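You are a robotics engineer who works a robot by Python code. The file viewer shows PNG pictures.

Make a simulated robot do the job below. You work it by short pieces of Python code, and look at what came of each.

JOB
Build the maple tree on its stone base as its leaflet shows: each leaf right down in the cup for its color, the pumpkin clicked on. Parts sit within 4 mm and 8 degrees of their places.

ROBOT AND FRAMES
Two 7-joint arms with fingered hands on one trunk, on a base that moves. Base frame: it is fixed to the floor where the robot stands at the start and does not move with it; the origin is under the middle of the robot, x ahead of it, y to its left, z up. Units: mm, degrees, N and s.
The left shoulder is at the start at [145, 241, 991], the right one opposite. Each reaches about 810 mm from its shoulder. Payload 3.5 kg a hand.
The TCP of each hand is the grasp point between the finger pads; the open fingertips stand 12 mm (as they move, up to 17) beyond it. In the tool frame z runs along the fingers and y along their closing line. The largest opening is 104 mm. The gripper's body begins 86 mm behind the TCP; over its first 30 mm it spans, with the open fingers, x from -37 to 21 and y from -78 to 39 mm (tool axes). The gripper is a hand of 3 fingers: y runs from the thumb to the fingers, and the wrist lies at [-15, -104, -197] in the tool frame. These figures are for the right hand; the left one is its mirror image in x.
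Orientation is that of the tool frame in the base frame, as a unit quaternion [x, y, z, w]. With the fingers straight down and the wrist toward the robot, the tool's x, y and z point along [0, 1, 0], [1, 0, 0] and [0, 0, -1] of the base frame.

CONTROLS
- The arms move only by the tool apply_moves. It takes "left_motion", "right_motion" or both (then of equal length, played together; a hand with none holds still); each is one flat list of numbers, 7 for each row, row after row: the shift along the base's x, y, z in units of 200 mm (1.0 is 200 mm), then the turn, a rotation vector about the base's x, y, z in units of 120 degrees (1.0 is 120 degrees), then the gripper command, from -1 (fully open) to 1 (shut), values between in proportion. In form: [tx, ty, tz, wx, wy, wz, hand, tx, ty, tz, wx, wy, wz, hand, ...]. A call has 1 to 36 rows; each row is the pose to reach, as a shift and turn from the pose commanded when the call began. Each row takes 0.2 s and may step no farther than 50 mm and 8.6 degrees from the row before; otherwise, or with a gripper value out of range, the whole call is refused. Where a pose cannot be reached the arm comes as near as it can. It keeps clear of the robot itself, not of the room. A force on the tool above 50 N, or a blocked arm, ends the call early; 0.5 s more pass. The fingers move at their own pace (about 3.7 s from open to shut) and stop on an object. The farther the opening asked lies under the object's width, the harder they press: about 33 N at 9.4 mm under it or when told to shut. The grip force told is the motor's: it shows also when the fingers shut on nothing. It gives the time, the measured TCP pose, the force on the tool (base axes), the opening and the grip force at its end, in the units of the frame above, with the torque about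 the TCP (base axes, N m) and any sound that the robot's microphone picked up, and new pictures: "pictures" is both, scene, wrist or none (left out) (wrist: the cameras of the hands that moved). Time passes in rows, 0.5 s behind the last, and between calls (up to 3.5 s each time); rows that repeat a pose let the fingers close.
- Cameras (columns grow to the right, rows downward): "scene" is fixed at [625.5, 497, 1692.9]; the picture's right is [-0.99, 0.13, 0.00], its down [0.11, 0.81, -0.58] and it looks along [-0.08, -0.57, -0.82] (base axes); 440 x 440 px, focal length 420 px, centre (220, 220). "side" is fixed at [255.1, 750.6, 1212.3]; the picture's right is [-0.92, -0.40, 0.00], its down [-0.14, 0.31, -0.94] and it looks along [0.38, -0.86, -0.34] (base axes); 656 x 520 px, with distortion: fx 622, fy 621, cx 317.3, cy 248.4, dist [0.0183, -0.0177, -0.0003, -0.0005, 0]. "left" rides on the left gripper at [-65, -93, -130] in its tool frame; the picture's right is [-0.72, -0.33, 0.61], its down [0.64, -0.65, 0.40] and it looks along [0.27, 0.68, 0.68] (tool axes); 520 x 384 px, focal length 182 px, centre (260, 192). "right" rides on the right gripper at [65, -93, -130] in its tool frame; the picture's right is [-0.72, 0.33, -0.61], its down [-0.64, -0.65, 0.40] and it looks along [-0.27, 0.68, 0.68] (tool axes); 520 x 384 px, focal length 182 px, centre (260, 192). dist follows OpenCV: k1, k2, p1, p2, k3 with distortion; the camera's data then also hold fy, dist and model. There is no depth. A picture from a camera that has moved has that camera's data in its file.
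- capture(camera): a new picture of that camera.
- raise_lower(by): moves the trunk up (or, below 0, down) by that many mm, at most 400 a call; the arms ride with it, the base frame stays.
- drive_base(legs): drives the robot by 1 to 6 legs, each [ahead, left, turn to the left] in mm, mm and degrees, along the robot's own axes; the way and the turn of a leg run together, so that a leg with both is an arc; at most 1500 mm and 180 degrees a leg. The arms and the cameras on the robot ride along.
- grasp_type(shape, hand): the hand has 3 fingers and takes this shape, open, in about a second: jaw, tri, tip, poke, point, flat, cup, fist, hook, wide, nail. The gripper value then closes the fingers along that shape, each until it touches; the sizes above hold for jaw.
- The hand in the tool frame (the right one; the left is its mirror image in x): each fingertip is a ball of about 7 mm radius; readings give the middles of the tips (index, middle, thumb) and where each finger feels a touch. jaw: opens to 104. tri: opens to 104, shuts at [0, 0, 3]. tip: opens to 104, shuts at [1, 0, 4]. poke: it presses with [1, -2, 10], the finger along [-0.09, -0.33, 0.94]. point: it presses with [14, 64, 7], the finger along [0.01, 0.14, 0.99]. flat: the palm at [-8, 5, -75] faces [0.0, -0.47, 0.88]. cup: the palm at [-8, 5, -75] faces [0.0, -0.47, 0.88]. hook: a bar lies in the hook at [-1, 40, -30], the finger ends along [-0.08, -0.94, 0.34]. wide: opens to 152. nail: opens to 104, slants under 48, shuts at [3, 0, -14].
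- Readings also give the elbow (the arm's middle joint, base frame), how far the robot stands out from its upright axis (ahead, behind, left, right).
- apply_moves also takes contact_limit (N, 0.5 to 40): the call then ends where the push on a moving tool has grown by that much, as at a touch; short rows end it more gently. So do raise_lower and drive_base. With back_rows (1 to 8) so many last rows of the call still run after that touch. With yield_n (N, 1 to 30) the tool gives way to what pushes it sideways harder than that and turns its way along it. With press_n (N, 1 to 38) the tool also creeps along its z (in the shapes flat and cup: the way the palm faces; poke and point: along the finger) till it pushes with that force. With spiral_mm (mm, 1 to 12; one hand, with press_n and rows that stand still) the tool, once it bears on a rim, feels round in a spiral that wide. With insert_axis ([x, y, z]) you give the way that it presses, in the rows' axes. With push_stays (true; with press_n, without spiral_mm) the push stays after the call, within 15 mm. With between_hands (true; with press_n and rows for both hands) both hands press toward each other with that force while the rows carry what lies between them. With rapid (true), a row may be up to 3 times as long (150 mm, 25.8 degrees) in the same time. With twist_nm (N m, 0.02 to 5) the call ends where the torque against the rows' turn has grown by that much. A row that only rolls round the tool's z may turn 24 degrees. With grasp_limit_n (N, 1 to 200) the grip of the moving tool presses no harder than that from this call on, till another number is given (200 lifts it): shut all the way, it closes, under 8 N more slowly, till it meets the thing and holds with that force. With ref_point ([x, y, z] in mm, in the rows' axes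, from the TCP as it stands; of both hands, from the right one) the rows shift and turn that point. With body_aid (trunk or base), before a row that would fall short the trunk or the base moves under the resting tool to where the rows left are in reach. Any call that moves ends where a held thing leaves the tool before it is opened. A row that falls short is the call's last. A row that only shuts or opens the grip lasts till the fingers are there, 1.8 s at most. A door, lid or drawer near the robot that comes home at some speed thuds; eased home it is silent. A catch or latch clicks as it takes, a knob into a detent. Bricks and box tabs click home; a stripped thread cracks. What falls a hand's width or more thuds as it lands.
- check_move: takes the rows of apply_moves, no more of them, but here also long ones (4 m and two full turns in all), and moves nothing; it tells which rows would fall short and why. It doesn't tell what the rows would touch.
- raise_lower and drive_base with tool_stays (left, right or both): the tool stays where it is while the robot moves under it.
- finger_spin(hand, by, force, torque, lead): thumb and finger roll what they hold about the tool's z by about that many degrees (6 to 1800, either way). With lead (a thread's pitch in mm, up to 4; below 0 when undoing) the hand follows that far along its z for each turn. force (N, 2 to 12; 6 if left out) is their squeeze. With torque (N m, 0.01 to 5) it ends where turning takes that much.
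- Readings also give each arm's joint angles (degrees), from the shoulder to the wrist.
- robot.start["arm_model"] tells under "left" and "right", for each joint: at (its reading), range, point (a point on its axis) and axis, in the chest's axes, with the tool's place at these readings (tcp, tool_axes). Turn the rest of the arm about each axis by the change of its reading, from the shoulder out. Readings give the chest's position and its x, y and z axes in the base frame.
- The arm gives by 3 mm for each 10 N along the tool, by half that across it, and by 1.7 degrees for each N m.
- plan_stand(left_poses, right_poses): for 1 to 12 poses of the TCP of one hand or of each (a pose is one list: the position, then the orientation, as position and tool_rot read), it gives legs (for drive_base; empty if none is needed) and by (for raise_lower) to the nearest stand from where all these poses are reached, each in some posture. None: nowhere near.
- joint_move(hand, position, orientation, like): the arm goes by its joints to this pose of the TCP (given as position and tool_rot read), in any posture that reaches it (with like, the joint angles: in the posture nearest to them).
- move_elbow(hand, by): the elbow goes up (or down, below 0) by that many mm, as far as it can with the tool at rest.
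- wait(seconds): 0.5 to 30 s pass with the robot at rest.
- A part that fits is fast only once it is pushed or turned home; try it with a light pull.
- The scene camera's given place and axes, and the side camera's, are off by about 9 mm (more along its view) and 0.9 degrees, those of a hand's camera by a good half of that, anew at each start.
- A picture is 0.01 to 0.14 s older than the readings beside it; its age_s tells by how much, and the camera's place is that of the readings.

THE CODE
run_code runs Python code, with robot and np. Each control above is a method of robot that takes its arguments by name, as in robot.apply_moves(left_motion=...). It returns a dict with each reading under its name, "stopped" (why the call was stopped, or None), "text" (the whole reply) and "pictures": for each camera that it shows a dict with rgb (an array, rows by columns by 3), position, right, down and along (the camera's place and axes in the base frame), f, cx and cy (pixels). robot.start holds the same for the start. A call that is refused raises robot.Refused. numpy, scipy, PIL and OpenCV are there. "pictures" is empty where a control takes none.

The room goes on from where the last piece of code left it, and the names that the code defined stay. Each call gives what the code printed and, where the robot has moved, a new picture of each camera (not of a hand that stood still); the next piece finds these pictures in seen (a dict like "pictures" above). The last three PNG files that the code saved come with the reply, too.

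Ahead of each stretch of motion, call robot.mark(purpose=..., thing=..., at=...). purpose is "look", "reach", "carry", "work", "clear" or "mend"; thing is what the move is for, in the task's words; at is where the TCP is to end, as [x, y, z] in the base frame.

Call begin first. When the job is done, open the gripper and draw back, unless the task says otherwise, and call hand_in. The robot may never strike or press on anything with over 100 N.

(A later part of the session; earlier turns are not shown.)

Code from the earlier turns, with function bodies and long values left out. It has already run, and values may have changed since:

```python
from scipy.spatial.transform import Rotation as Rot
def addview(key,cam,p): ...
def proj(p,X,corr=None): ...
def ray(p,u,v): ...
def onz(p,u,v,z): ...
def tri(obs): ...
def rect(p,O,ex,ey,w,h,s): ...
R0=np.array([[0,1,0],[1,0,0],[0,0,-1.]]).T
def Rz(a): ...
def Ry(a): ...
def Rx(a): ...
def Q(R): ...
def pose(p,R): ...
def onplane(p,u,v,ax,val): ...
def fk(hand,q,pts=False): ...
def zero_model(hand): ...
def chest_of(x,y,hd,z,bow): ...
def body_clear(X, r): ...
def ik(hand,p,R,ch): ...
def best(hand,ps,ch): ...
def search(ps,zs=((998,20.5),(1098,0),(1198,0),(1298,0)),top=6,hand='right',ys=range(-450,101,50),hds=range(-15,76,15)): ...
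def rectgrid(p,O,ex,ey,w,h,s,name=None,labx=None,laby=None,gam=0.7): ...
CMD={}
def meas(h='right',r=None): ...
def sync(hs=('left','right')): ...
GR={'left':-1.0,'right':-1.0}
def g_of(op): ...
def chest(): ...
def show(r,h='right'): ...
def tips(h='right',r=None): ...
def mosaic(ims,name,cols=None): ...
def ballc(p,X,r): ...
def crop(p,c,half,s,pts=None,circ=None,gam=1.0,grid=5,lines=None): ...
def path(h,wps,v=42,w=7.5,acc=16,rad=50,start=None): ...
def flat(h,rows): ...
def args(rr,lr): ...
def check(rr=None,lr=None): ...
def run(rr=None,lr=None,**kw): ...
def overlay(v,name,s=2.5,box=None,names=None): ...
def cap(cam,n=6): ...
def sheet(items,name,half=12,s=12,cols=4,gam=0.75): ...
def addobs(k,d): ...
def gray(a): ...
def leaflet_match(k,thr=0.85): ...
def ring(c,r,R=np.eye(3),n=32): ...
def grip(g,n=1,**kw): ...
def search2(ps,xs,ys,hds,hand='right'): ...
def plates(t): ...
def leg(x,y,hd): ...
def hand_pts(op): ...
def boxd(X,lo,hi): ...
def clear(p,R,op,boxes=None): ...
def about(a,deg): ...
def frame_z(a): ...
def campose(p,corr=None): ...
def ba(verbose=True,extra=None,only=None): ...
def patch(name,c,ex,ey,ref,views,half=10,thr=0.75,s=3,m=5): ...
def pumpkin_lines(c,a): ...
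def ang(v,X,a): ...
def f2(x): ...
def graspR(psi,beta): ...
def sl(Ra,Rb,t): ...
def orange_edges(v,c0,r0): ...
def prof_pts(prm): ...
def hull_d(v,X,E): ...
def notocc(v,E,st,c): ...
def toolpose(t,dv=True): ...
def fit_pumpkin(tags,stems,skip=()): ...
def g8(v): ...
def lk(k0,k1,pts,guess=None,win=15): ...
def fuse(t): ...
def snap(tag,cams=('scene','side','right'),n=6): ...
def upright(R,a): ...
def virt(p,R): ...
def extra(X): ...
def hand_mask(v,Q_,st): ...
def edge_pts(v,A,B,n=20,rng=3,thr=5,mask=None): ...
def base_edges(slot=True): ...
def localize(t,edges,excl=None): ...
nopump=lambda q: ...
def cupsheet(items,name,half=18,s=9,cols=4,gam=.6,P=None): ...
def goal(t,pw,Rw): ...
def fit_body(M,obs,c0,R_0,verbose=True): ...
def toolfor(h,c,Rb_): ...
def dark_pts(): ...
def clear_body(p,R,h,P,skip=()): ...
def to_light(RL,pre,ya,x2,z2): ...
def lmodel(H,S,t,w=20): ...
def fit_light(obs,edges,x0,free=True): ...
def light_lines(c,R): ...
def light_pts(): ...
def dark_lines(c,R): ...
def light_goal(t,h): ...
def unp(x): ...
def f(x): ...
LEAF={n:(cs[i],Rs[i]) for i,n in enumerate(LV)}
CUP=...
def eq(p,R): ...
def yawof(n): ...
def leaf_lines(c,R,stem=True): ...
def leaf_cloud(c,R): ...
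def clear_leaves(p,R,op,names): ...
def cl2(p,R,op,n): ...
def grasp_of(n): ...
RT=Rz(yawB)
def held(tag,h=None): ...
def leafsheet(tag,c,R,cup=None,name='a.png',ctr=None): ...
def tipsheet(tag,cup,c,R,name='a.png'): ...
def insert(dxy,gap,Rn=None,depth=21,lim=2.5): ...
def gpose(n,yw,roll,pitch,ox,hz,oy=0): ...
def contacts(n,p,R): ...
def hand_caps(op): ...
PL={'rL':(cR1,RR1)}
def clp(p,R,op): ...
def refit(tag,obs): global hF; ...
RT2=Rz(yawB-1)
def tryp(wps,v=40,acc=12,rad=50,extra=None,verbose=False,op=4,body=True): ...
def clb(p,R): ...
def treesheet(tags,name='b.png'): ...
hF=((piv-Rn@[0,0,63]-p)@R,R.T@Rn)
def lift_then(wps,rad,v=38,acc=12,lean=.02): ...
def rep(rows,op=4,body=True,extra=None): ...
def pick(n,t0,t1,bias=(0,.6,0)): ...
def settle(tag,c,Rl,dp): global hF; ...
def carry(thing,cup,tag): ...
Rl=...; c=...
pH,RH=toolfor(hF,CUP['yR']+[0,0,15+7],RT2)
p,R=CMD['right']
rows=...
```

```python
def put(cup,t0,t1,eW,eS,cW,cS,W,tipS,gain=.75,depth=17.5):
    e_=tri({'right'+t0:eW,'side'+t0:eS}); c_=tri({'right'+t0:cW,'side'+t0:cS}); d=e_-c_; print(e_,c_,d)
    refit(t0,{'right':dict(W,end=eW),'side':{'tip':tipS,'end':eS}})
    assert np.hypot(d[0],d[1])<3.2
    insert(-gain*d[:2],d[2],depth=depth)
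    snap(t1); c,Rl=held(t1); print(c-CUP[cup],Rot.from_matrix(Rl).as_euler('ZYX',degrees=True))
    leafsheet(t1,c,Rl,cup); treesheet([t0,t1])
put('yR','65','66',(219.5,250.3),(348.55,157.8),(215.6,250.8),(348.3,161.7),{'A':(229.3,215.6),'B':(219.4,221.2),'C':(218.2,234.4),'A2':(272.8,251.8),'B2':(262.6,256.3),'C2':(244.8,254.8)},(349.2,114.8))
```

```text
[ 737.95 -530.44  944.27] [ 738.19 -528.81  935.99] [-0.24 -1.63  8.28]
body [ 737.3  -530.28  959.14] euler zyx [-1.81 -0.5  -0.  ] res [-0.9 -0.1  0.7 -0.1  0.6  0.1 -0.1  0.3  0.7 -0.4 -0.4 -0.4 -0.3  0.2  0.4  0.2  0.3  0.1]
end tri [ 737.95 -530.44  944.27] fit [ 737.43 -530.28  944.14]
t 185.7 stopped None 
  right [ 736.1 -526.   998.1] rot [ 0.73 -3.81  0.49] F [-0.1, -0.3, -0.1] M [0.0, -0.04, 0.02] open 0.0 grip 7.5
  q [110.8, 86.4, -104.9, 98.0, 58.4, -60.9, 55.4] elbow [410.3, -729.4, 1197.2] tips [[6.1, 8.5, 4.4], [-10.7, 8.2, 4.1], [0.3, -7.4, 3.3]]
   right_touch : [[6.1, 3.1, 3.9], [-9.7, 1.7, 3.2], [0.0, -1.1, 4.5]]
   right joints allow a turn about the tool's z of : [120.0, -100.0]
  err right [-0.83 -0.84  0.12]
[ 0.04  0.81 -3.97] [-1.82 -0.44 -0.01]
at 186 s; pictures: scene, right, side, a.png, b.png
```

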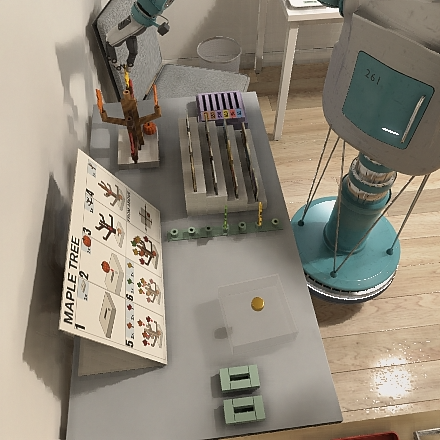

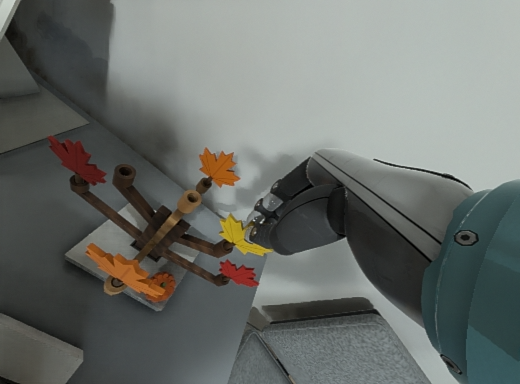

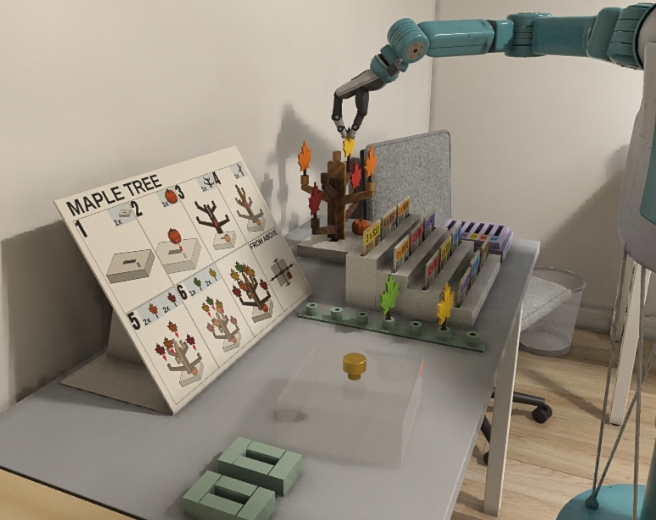

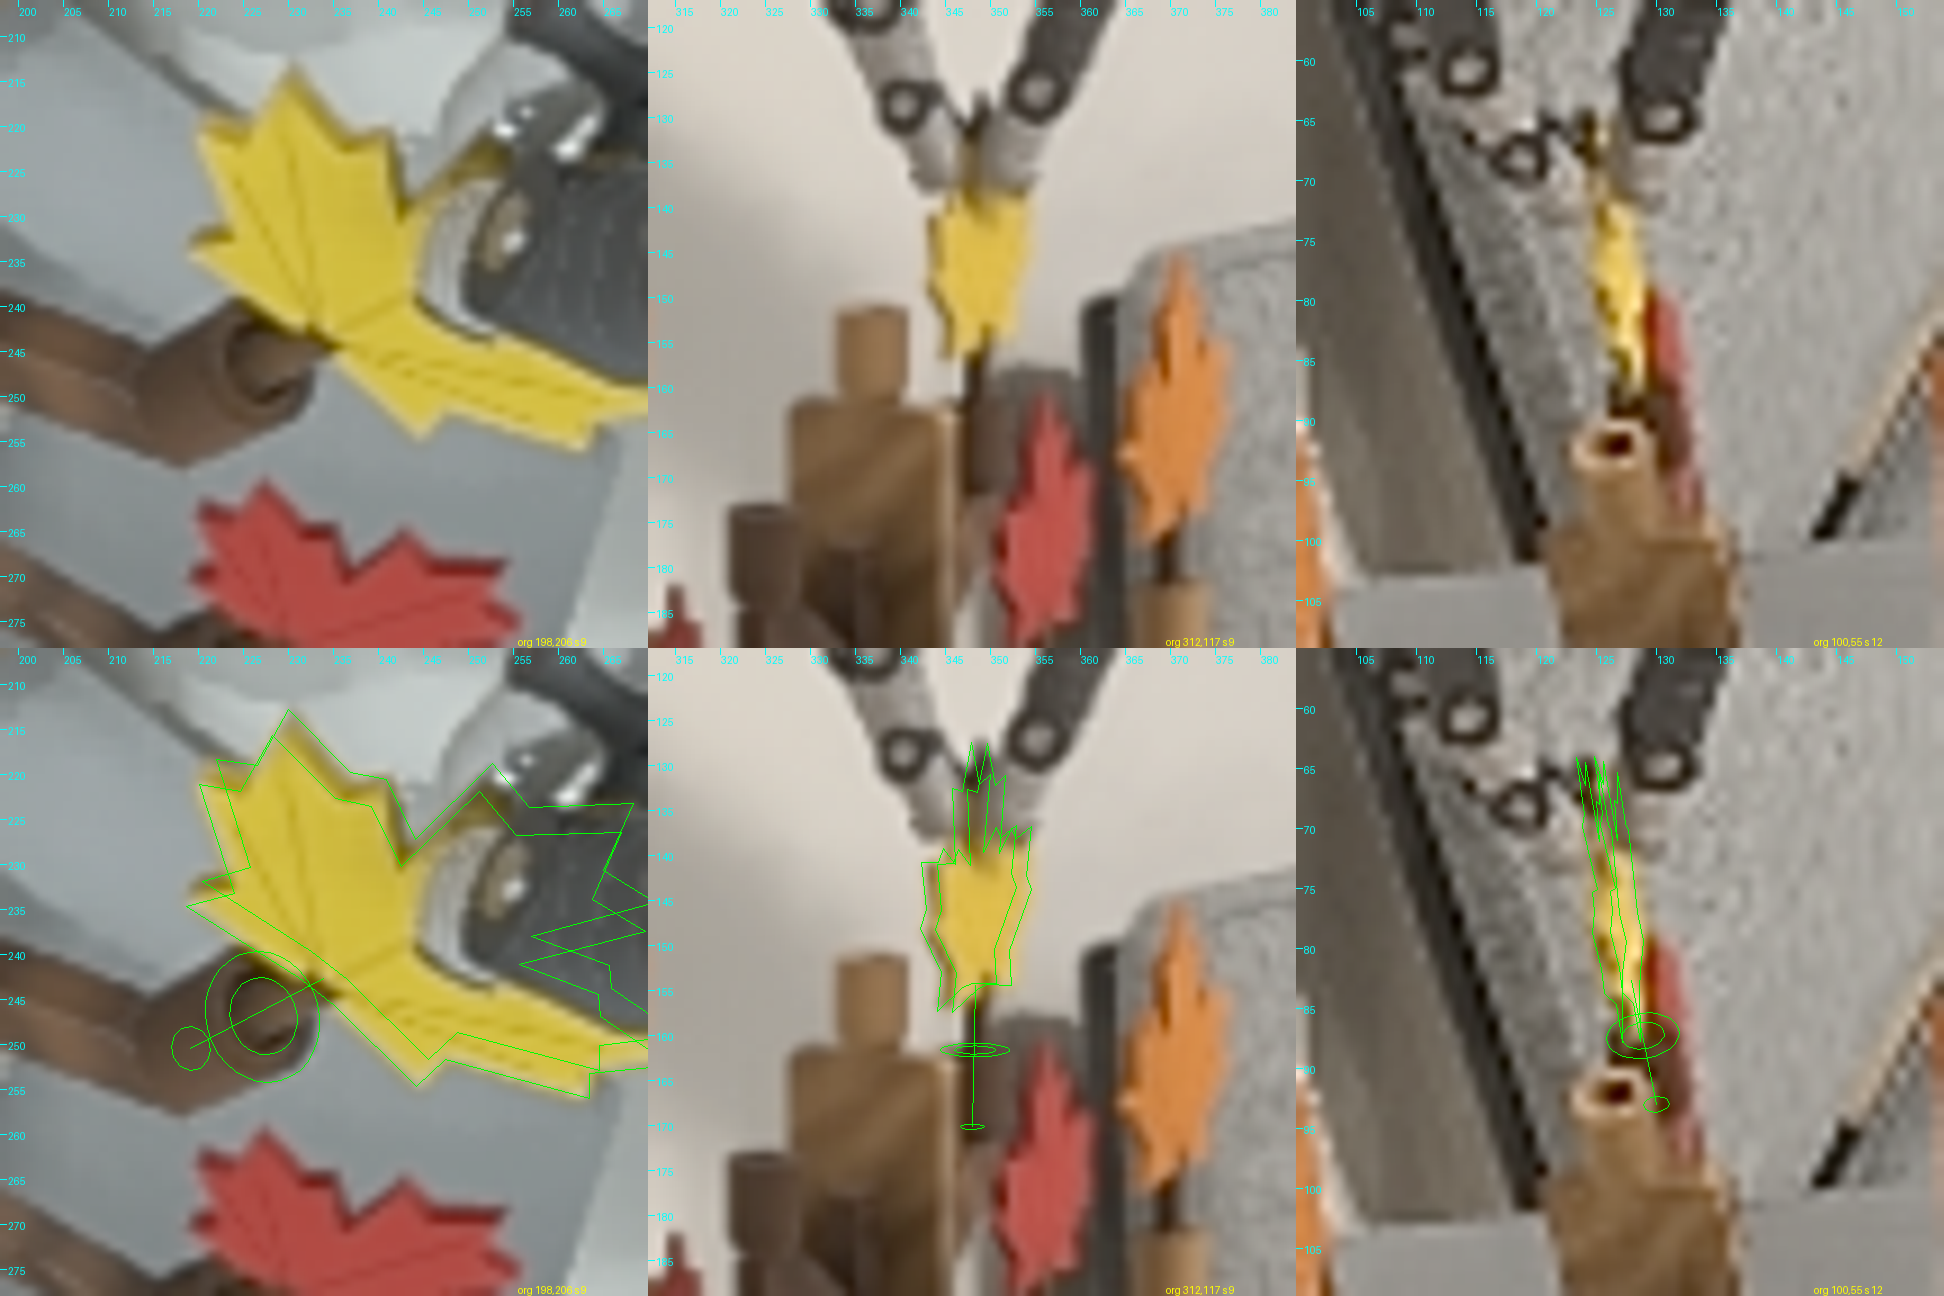

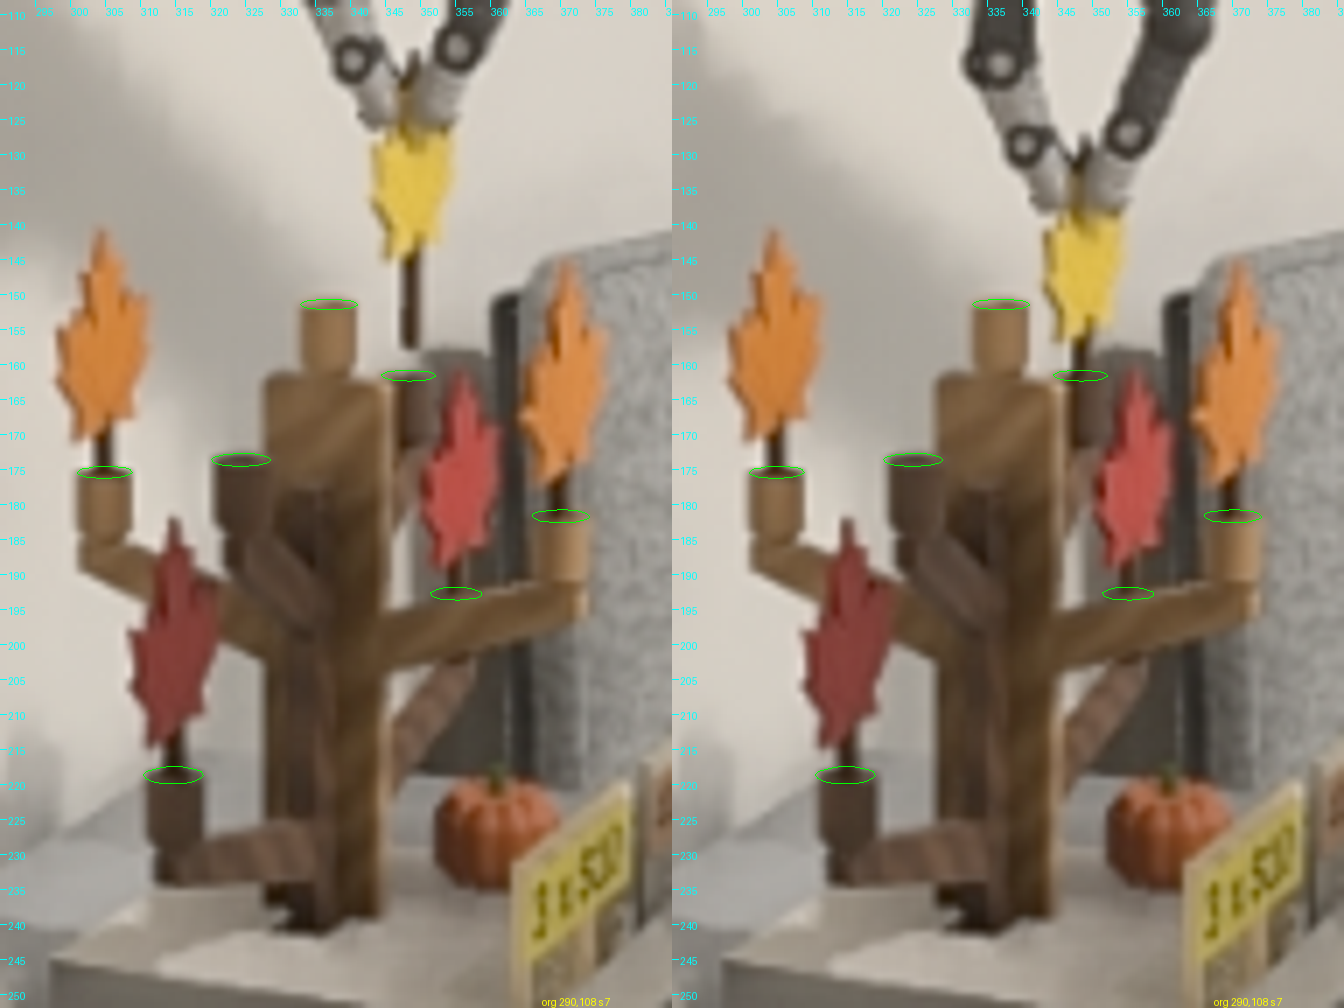

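```python
robot.mark(purpose='clear',thing='yellow leaf',at=[float(x) for x in CMD['right'][0].round(0)])
r=grip(g_of(14),1); snap('67'); PL['yR']=(CUP['yR']+[0,0,-3.3],RT); leafsheet('67',*PL['yR'],'yR',ctr=CUP['yR']+[0,0,30])
pG,RG=gpose('Y2',yawof('Y2')+1.3,0,-2.5,-2.5,66,oy=1.0); print(pG,contacts('Y2',pG,RG),cl2(pG,RG,13,'G'),clear(pG,RG,13))
p,R=CMD['right']
rows=path('right',[(p+[0,0,62],R,None),((670,-350,1035),sl(R,RG,.3),None),(pG+[0,0,78],RG,None),(pG+[0,0.8,30],RG,None)],v=42,acc=12,rad=[22,80,35])
rep(rows,13,False,[(pG,RG,GR['right'])])
```

```text
t 187.1 stopped None 
  right [ 736.1 -526.   998.3] rot [ 0.73 -3.81  0.49] F [0.4, -0.7, 0.6] M [-0.01, -0.06, 0.0] open 11.5 grip 0.1
  q [110.8, 86.4, -104.9, 97.9, 58.4, -60.9, 55.4] elbow [410.3, -729.4, 1197.2] tips [[5.4, 13.9, 3.5], [-10.8, 14.2, 3.7], [-0.7, -14.8, 2.4]]
   left_mean force : [-0.15, -0.02, 0.1]
   right_mean force : [-0.04, 0.1, -0.19]
   right joints allow a turn about the tool's z of : [120.0, -100.0]
  err right [-0.83 -0.84  0.32]
[ 428.3  -128.25  835.52] [2.1, 2.5, 6.6] 43.255325276870494 [(-7.7, 'leaves', 4), (48.0, 'note1', 4), (48.3, 'step1', 3)]
[ 737. -525. 1004.] (48.8, 'ltop', 0) (4.3, 'yR') 
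[ 737. -525. 1022.] (59.9, 'ltop', 0) (7.3, 'yR') 
[ 736. -523. 1050.] (81.1, 'ltop', 0) (27.9, 'yR') 
[ 723. -489. 1055.] (74.6, 'ltop', 0) (39.4, 'yR') 
[ 709. -452. 1049.] (67.8, 'ltop', 3) (56.7, 'oN') 
[ 694. -414. 1044.] (67.8, 'ltop', 3) (62.9, 'oN') 
[ 677. -378. 1037.] (85.1, 'ltop', 3) (75.4, 'oN') 
[ 656. -345. 1027.] (102.9, 'dtop', 3) (86.9, 'oN') 
[ 631. -315. 1015.] (118.8, 'note3', 6) (107.6, 'oN') 
[ 603. -289. 1001.] (102.0, 'note3', 6) (133.4, 'oN') 
[ 575. -263.  987.] (88.4, 'note3', 3) (156.5, 'rL') 
[ 547. -237.  973.] (76.9, 'note3', 0) (180.1, 'rL') 
[ 519. -211.  959.] (75.2, 'note3', 0) (205.8, 'rL') 
[ 491. -185.  945.] (71.2, 'note2', 3) (235.5, 'rL') 
[ 463. -160.  931.] (70.5, 'leaves', 6) (267.9, 'rL') 
[ 437. -136.  914.] (53.8, 'leaves', 6) (298.6, 'rL') 
[ 428. -128.  889.] (28.9, 'leaves', 6) (308.0, 'rL') 
[ 428. -128.  872.] (11.5, 'leaves', 6) (307.7, 'rL') 
[ 428. -127.  866.] (5.4, 'leaves', 6) (307.8, 'rL') 
19 every row is in reach
at 187 s; pictures: scene, right, side, a.png
```

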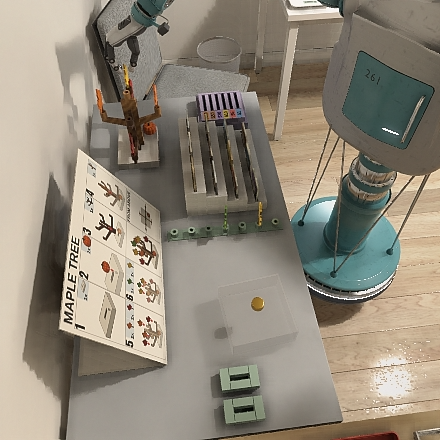

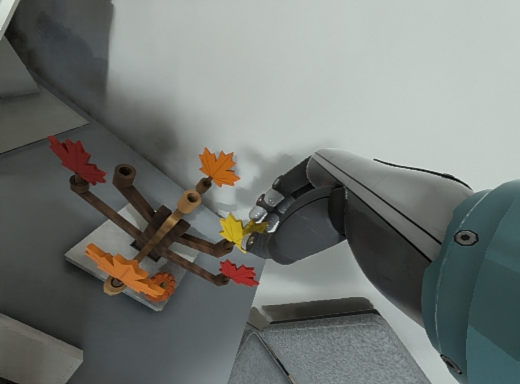

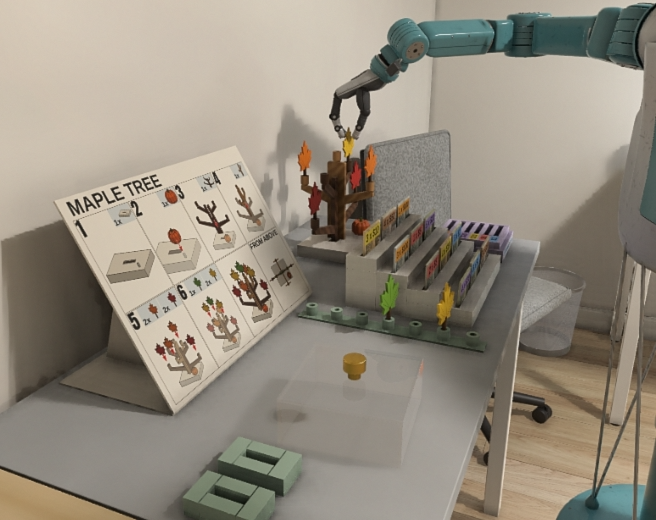

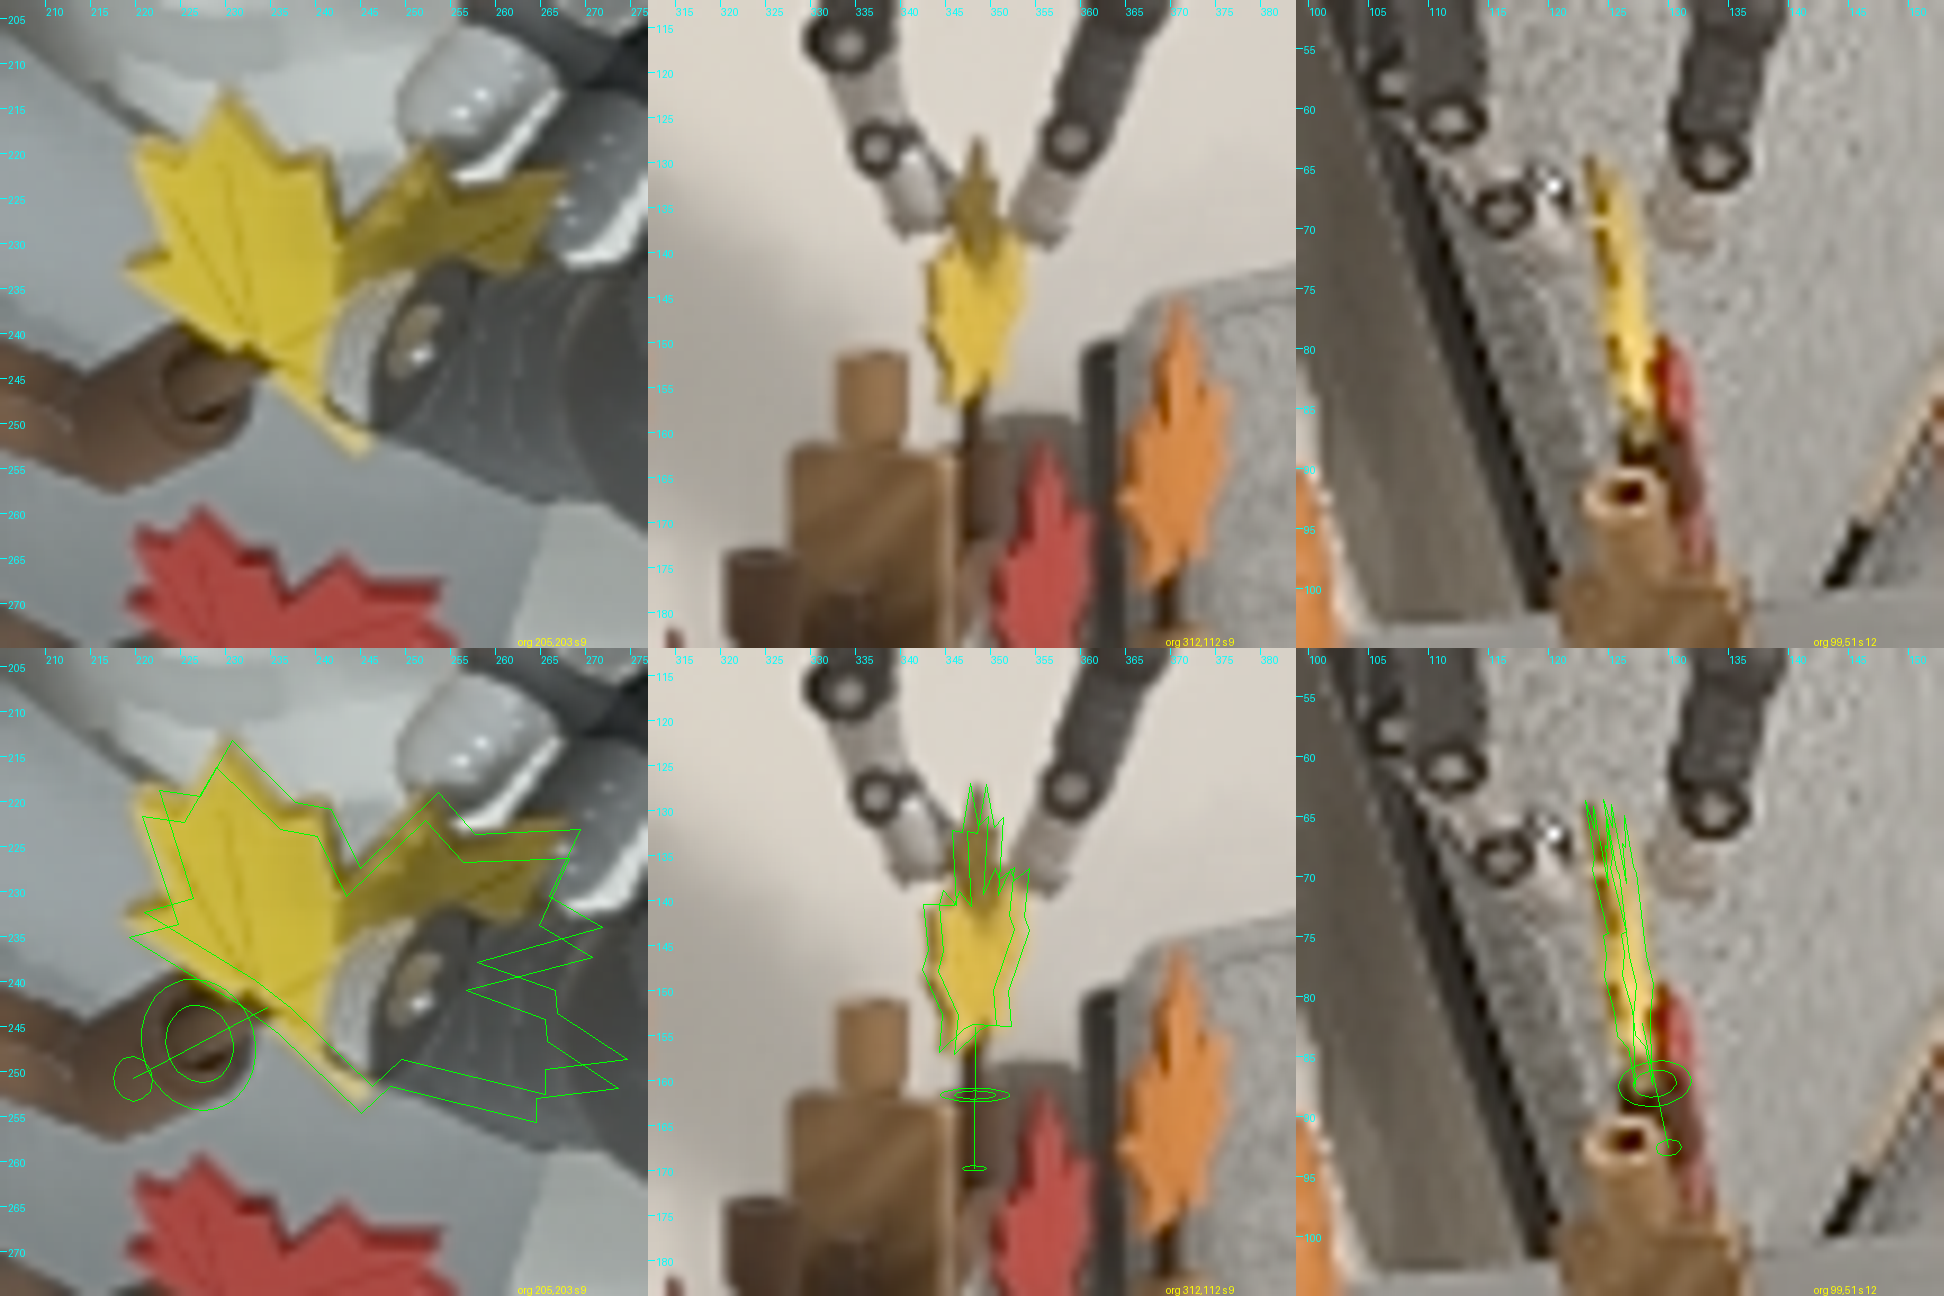

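```python
robot.mark(purpose='reach',thing='second yellow leaf',at=[float(x) for x in pG.round(0)])
r=run(rows); snap('68'); print(toolpose('68')[0]-pG)
leafsheet('68',*LEAF['Y2'],ctr=LEAF['Y2'][0]+[0,0,48])
```

```text
t 191.5 stopped None 
  right [ 428.6 -129.4  865.7] rot [-0.16 -2.43 -8.6 ] F [-0.3, -0.4, 0.3] M [0.03, 0.04, -0.01] open 11.5 grip 0.1
  q [91.6, 8.6, -109.2, 98.2, 54.0, -100.6, 138.1] elbow [451.4, -352.1, 1151.0] tips [[5.4, 13.9, 3.5], [-10.8, 14.2, 3.7], [-0.7, -14.8, 2.4]]
   right joints allow a turn about the tool's z of : [60.0, -110.0]
  err right [ 0.3  -1.95  0.18]
[-0.04 -0.72 29.19]
at 192 s; pictures: scene, right, side, a.png
```

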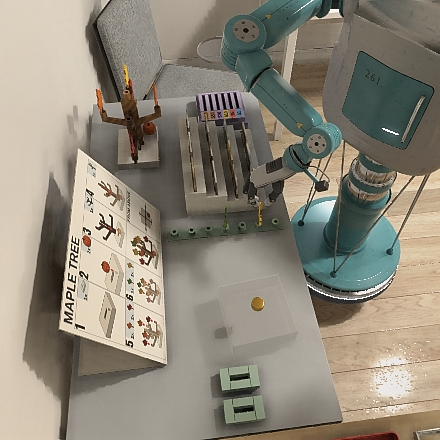

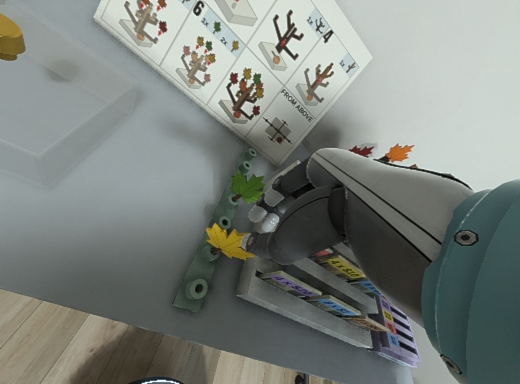

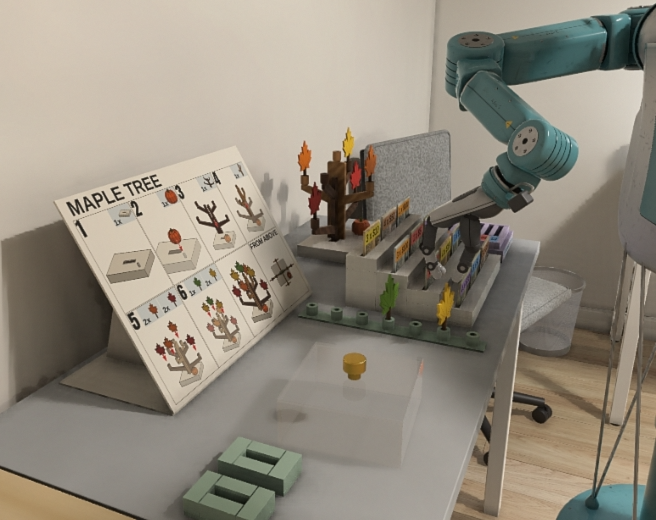

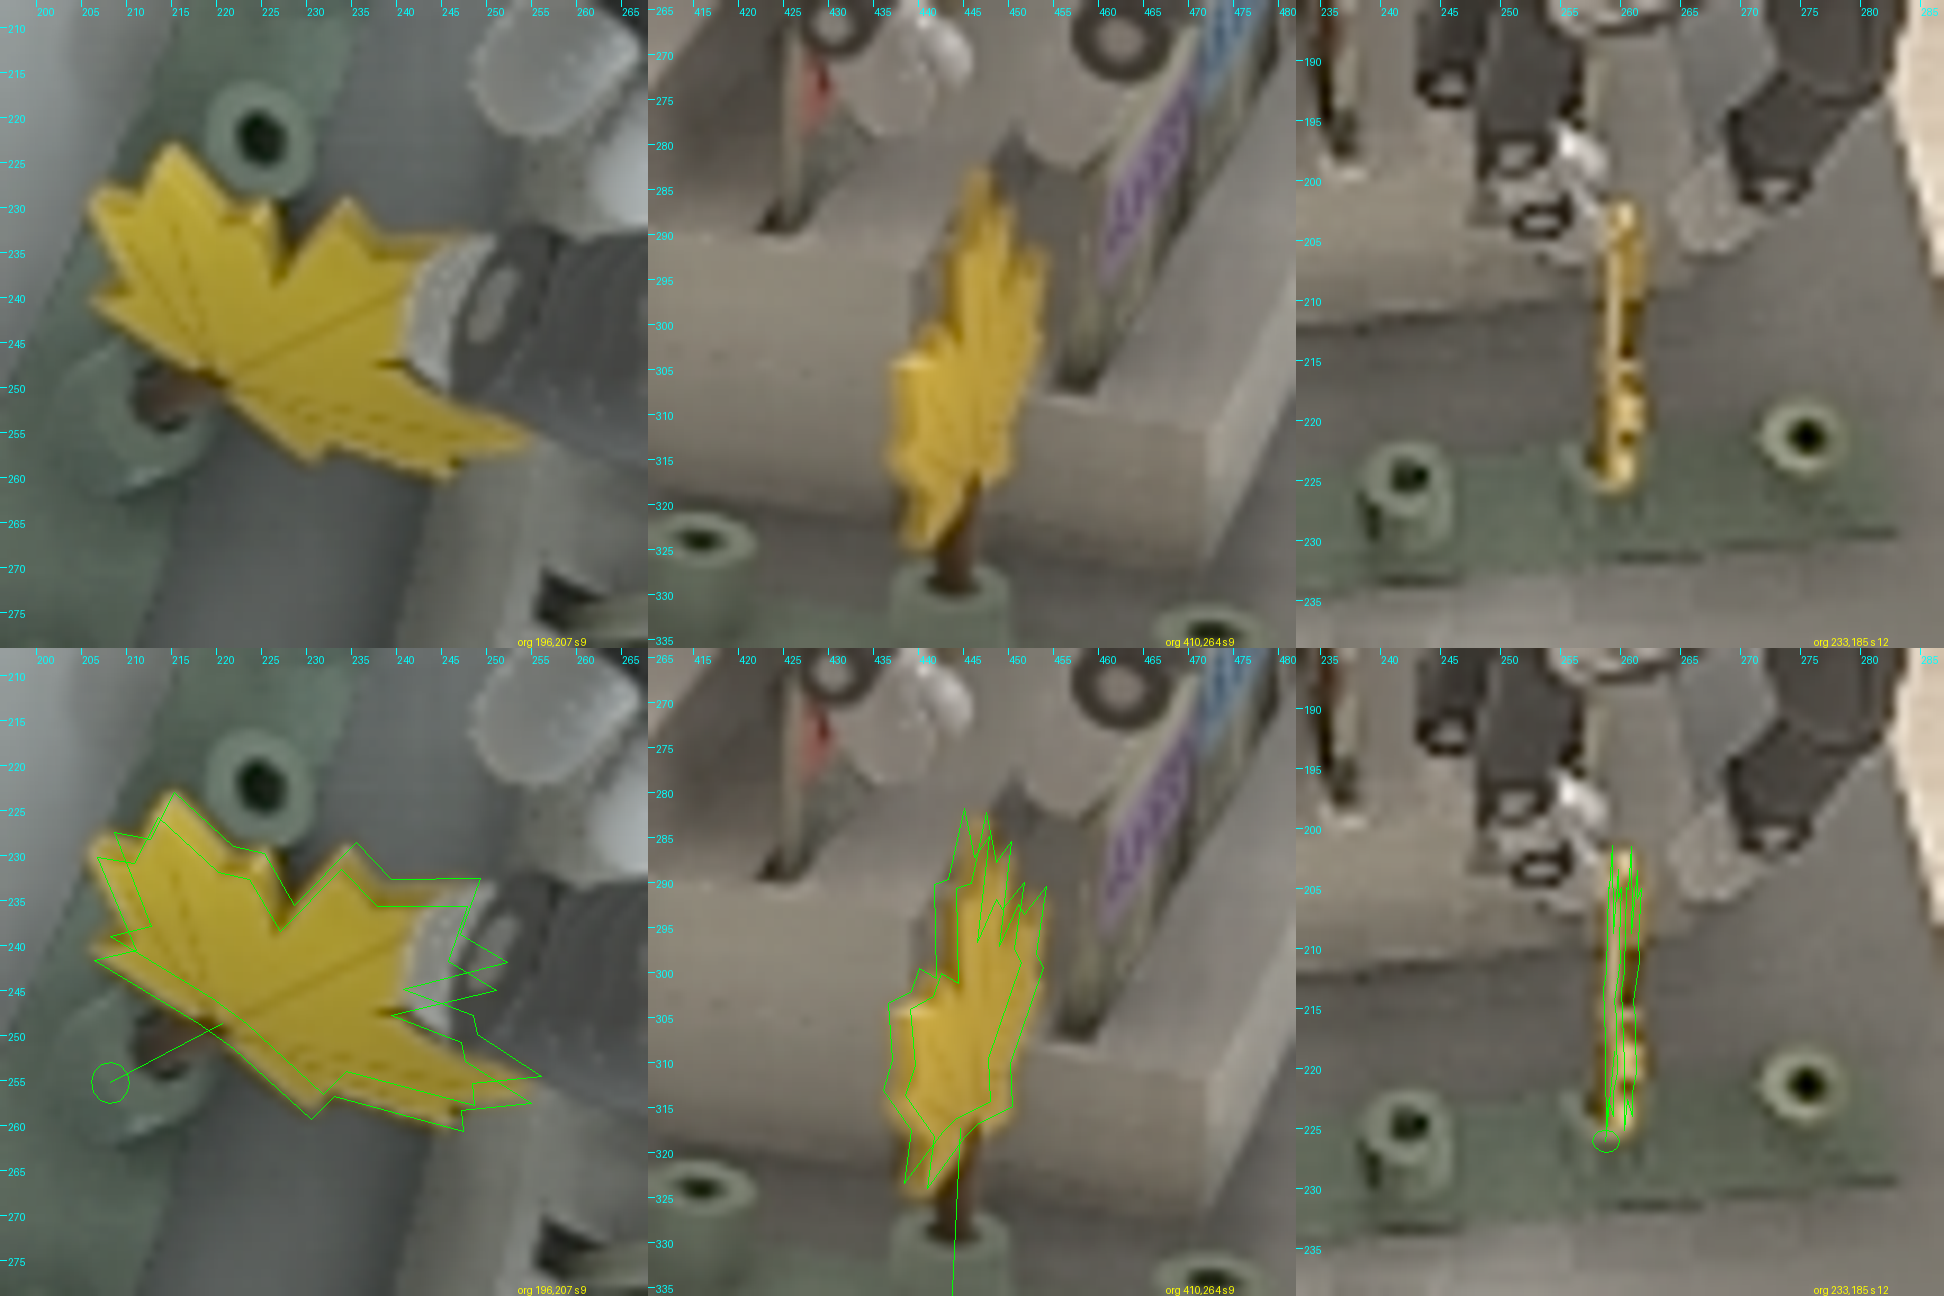

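```python
pick('Y2','68','69',bias=(-.1,.6,-.4))
```

```text
t 192.6 stopped None 
  right [ 427.8 -128.2  835.4] rot [-0.16 -2.43 -8.6 ] F [0.8, -0.5, 0.1] M [-0.01, 0.04, -0.05] open 11.5 grip 0.1
  q [88.2, 7.5, -111.0, 95.0, 51.0, -98.4, 138.4] elbow [447.0, -351.5, 1133.2] tips [[5.4, 13.9, 3.5], [-10.8, 14.2, 3.7], [-0.7, -14.8, 2.4]]
   right joints allow a turn about the tool's z of : [60.0, -110.0]
  err right [-0.44 -2.07 -0.12]
[-0.5   0.05 -0.12]
t 193.7 stopped None 
  right [ 428.  -128.3  835.6] rot [-0.16 -2.43 -8.6 ] F [0.6, 0.3, 0.1] M [0.01, -0.01, -0.01] open 0.1 grip 8.8
  q [88.2, 7.6, -111.0, 95.1, 51.0, -98.4, 138.4] elbow [445.8, -352.8, 1133.4] tips [[6.3, 8.6, 5.0], [-11.0, 8.8, 4.2], [0.1, -6.3, 3.2]]
   left_mean force : [0.38, -0.06, 0.21]
   right_mean force : [0.0, 0.15, 0.32]
   right_touch : [[6.2, 3.1, 4.2], [-11.0, 2.8, 4.7], [-0.4, -1.2, 4.5]]
   right joints allow a turn about the tool's z of : [60.0, -110.0]
  err right [-0.24 -2.17  0.08]
[-0.19 -0.06 -0.69] [2.1, 2.3, 7.3]
at 194 s; pictures: scene, right, side, a.png
```

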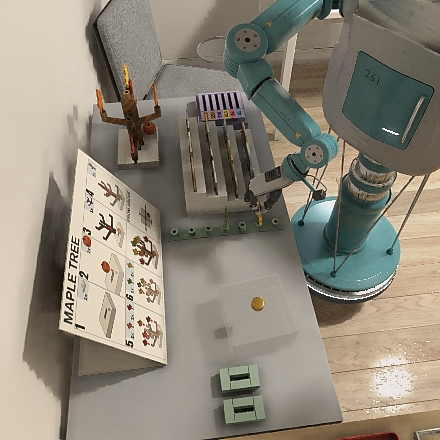

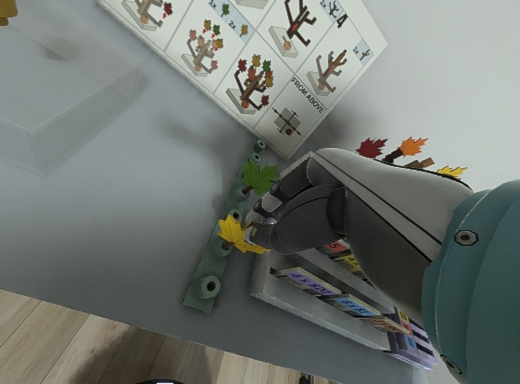

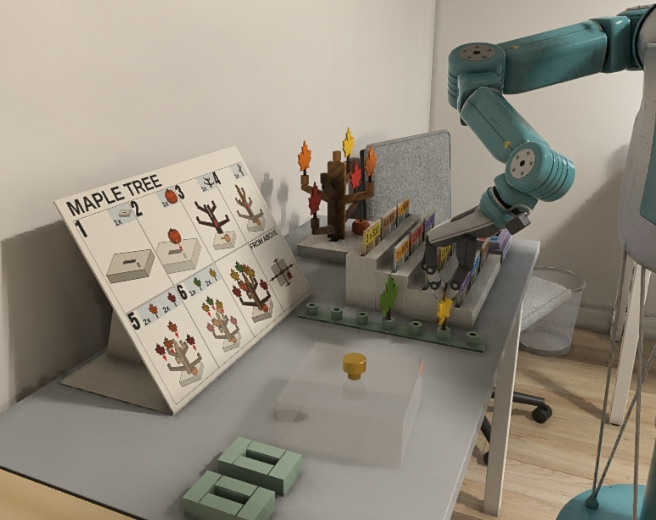

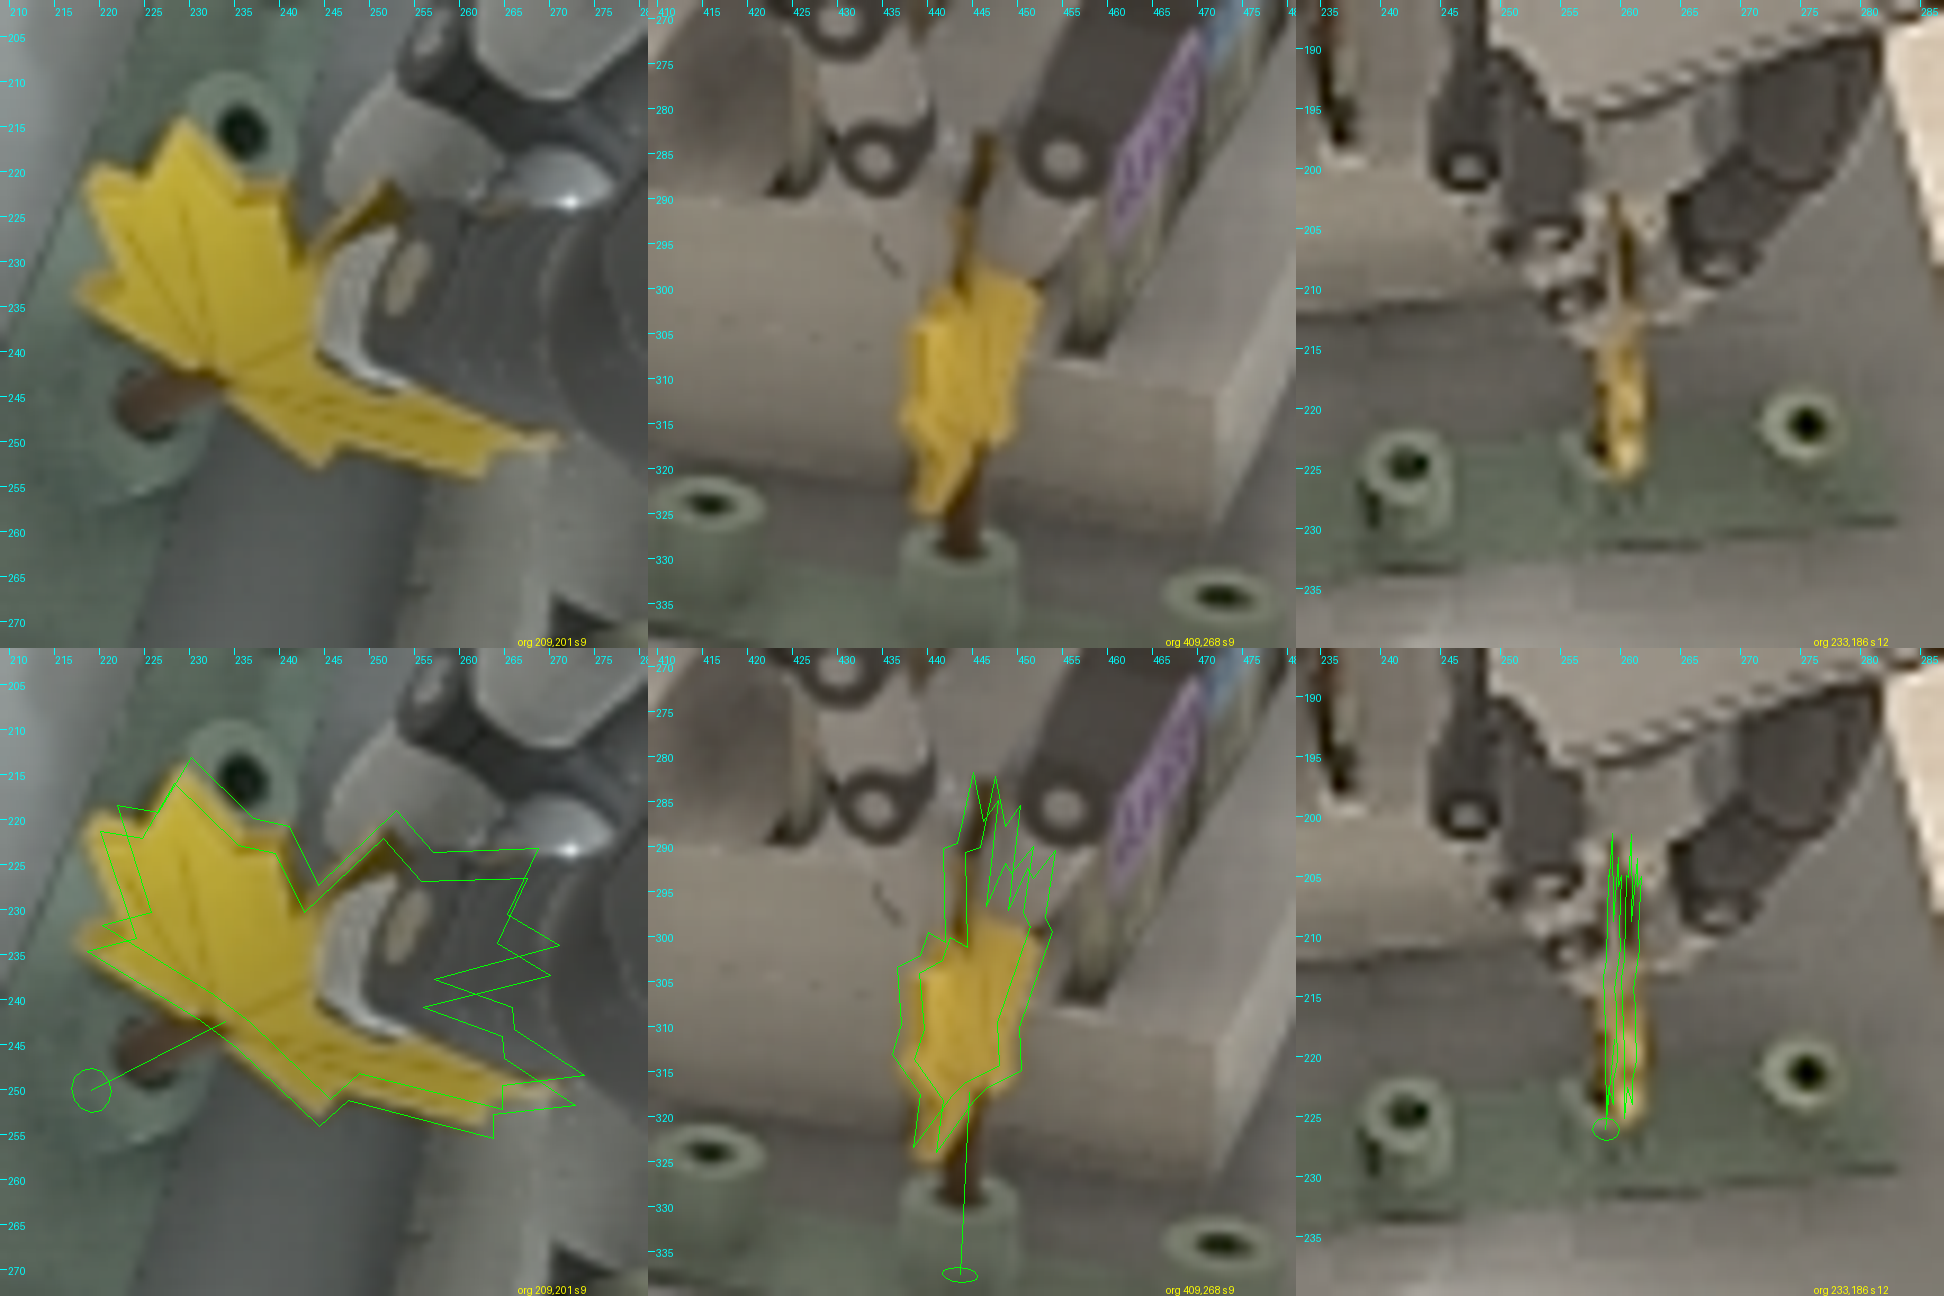

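```python
c,Rl=refit('69',{'right':{'A':(228.3,216.2),'B':(218.0,222.0),'C':(217.0,234.2),'A2':(271.8,250.6),'B2':(262.0,254.4),'C2':(244.6,253.2),'o':(225.0,246.8)},'side':{'tip':(446.6,282.3),'o':(443.7,328.6)}})
settle('69',c,Rl,-0.2)
pH,RH=toolfor(hF,CUP['yL']+[-.5,0,15+7],RT2); print(pH,Rot.from_matrix(RH@R0.T).as_euler('ZYX',degrees=True))
p,R=CMD['right']
rows=lift_then([(p+[2,0,125],R,None),((620,-275,1040),sl(R,RH,.7),None),(pH+[-6,4,42],RH,None),(pH+[0,.8,0],RH,None)],rad=[45,80,30],lean=0.01)
rep(rows+[(pH-[0,0,26],RH,1.0)])
```

```text
body [ 427.32 -129.68  769.97] euler zyx [-8.18  0.2  -0.57] res [-1.6 -0.   0.4 -0.4  0.7  0.2  0.6  0.1  1.1 -0.  -0.6 -0.1 -0.5 -0.3  0.2  0.3  0.3  0.5]
[ 739.6  -395.15 1023.5 ] [-2.28 -2.34  0.54]
[ 428. -126.  839.] (-7.7, 'leaves', 4) (311.8, 'rL') ((-6.0, 'leaves'), (354.7, 'rL'))
[ 428. -126.  845.] (-7.5, 'leaves', 6) (311.5, 'rL') ((-6.0, 'leaves'), (353.6, 'rL'))
[ 428. -126.  853.] (-7.4, 'leaves', 6) (311.2, 'rL') ((-6.0, 'leaves'), (352.3, 'rL'))
[ 429. -126.  864.] (3.4, 'leaves', 3) (311.2, 'rL') ((-6.0, 'leaves'), (350.8, 'rL'))
[ 429. -126.  881.] (21.2, 'leaves', 3) (310.9, 'rL') ((-6.0, 'leaves'), (348.9, 'rL'))
[ 429. -126.  910.] (49.8, 'leaves', 3) (312.5, 'rL') ((-6.0, 'leaves'), (347.8, 'rL'))
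[ 435. -130.  945.] (85.2, 'leaves', 3) (312.0, 'rL') ((9.8, 'leaves'), (341.4, 'rL'))
[ 455. -146.  970.] (110.1, 'leaves', 3) (293.9, 'rL') ((34.8, 'leaves'), (317.7, 'rL'))
[ 483. -167.  982.] (112.0, 'note2', 3) (266.2, 'rL') ((47.1, 'leaves'), (285.9, 'rL'))
[ 510. -189.  994.] (112.5, 'note3', 3) (240.2, 'rL') ((44.5, 'note2'), (254.2, 'rL'))
[ 537. -210. 1005.] (111.5, 'note3', 0) (217.1, 'rL') ((51.1, 'note3'), (223.1, 'rL'))
[ 565. -232. 1017.] (117.9, 'note3', 3) (195.6, 'rL') ((45.0, 'note3'), (191.8, 'rL'))
[ 592. -254. 1027.] (128.5, 'note3', 6) (175.7, 'rL') ((53.0, 'note3'), (161.0, 'rL'))
[ 618. -277. 1037.] (139.1, 'note3', 6) (153.6, 'oN') ((68.4, 'note3'), (132.5, 'rL'))
[ 645. -301. 1045.] (141.2, 'dtop', 3) (132.5, 'oN') ((88.5, 'note3'), (105.4, 'rL'))
[ 670. -327. 1051.] (123.5, 'dtop', 3) (117.0, 'oN') ((84.3, 'dtop'), (80.2, 'rL'))
[ 696. -352. 1057.] (113.6, 'dtop', 3) (109.8, 'oN') ((55.9, 'dtop'), (62.3, 'rL'))
[ 721. -378. 1062.] (99.7, 'ltop', 3) (107.3, 'oN') ((39.7, 'dtop'), (61.3, 'rL'))
[ 736. -393. 1046.] (79.0, 'ltop', 3) (95.9, 'oF') ((23.0, 'dtop'), (53.7, 'rL'))
[ 739. -394. 1029.] (64.6, 'ltop', 3) (83.5, 'oF') ((6.0, 'dtop'), (42.2, 'rL'))
[ 740. -394. 1024.] (59.9, 'ltop', 3) (79.2, 'oF') ((0.0, 'dtop'), (38.6, 'rL'))
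[ 740. -395.  998.] (43.7, 'ltop', 3) (63.2, 'oF') ((-6.0, 'dtop'), (20.1, 'rL'))
22 every row is in reach
at 194 s; pictures: scene, side
```

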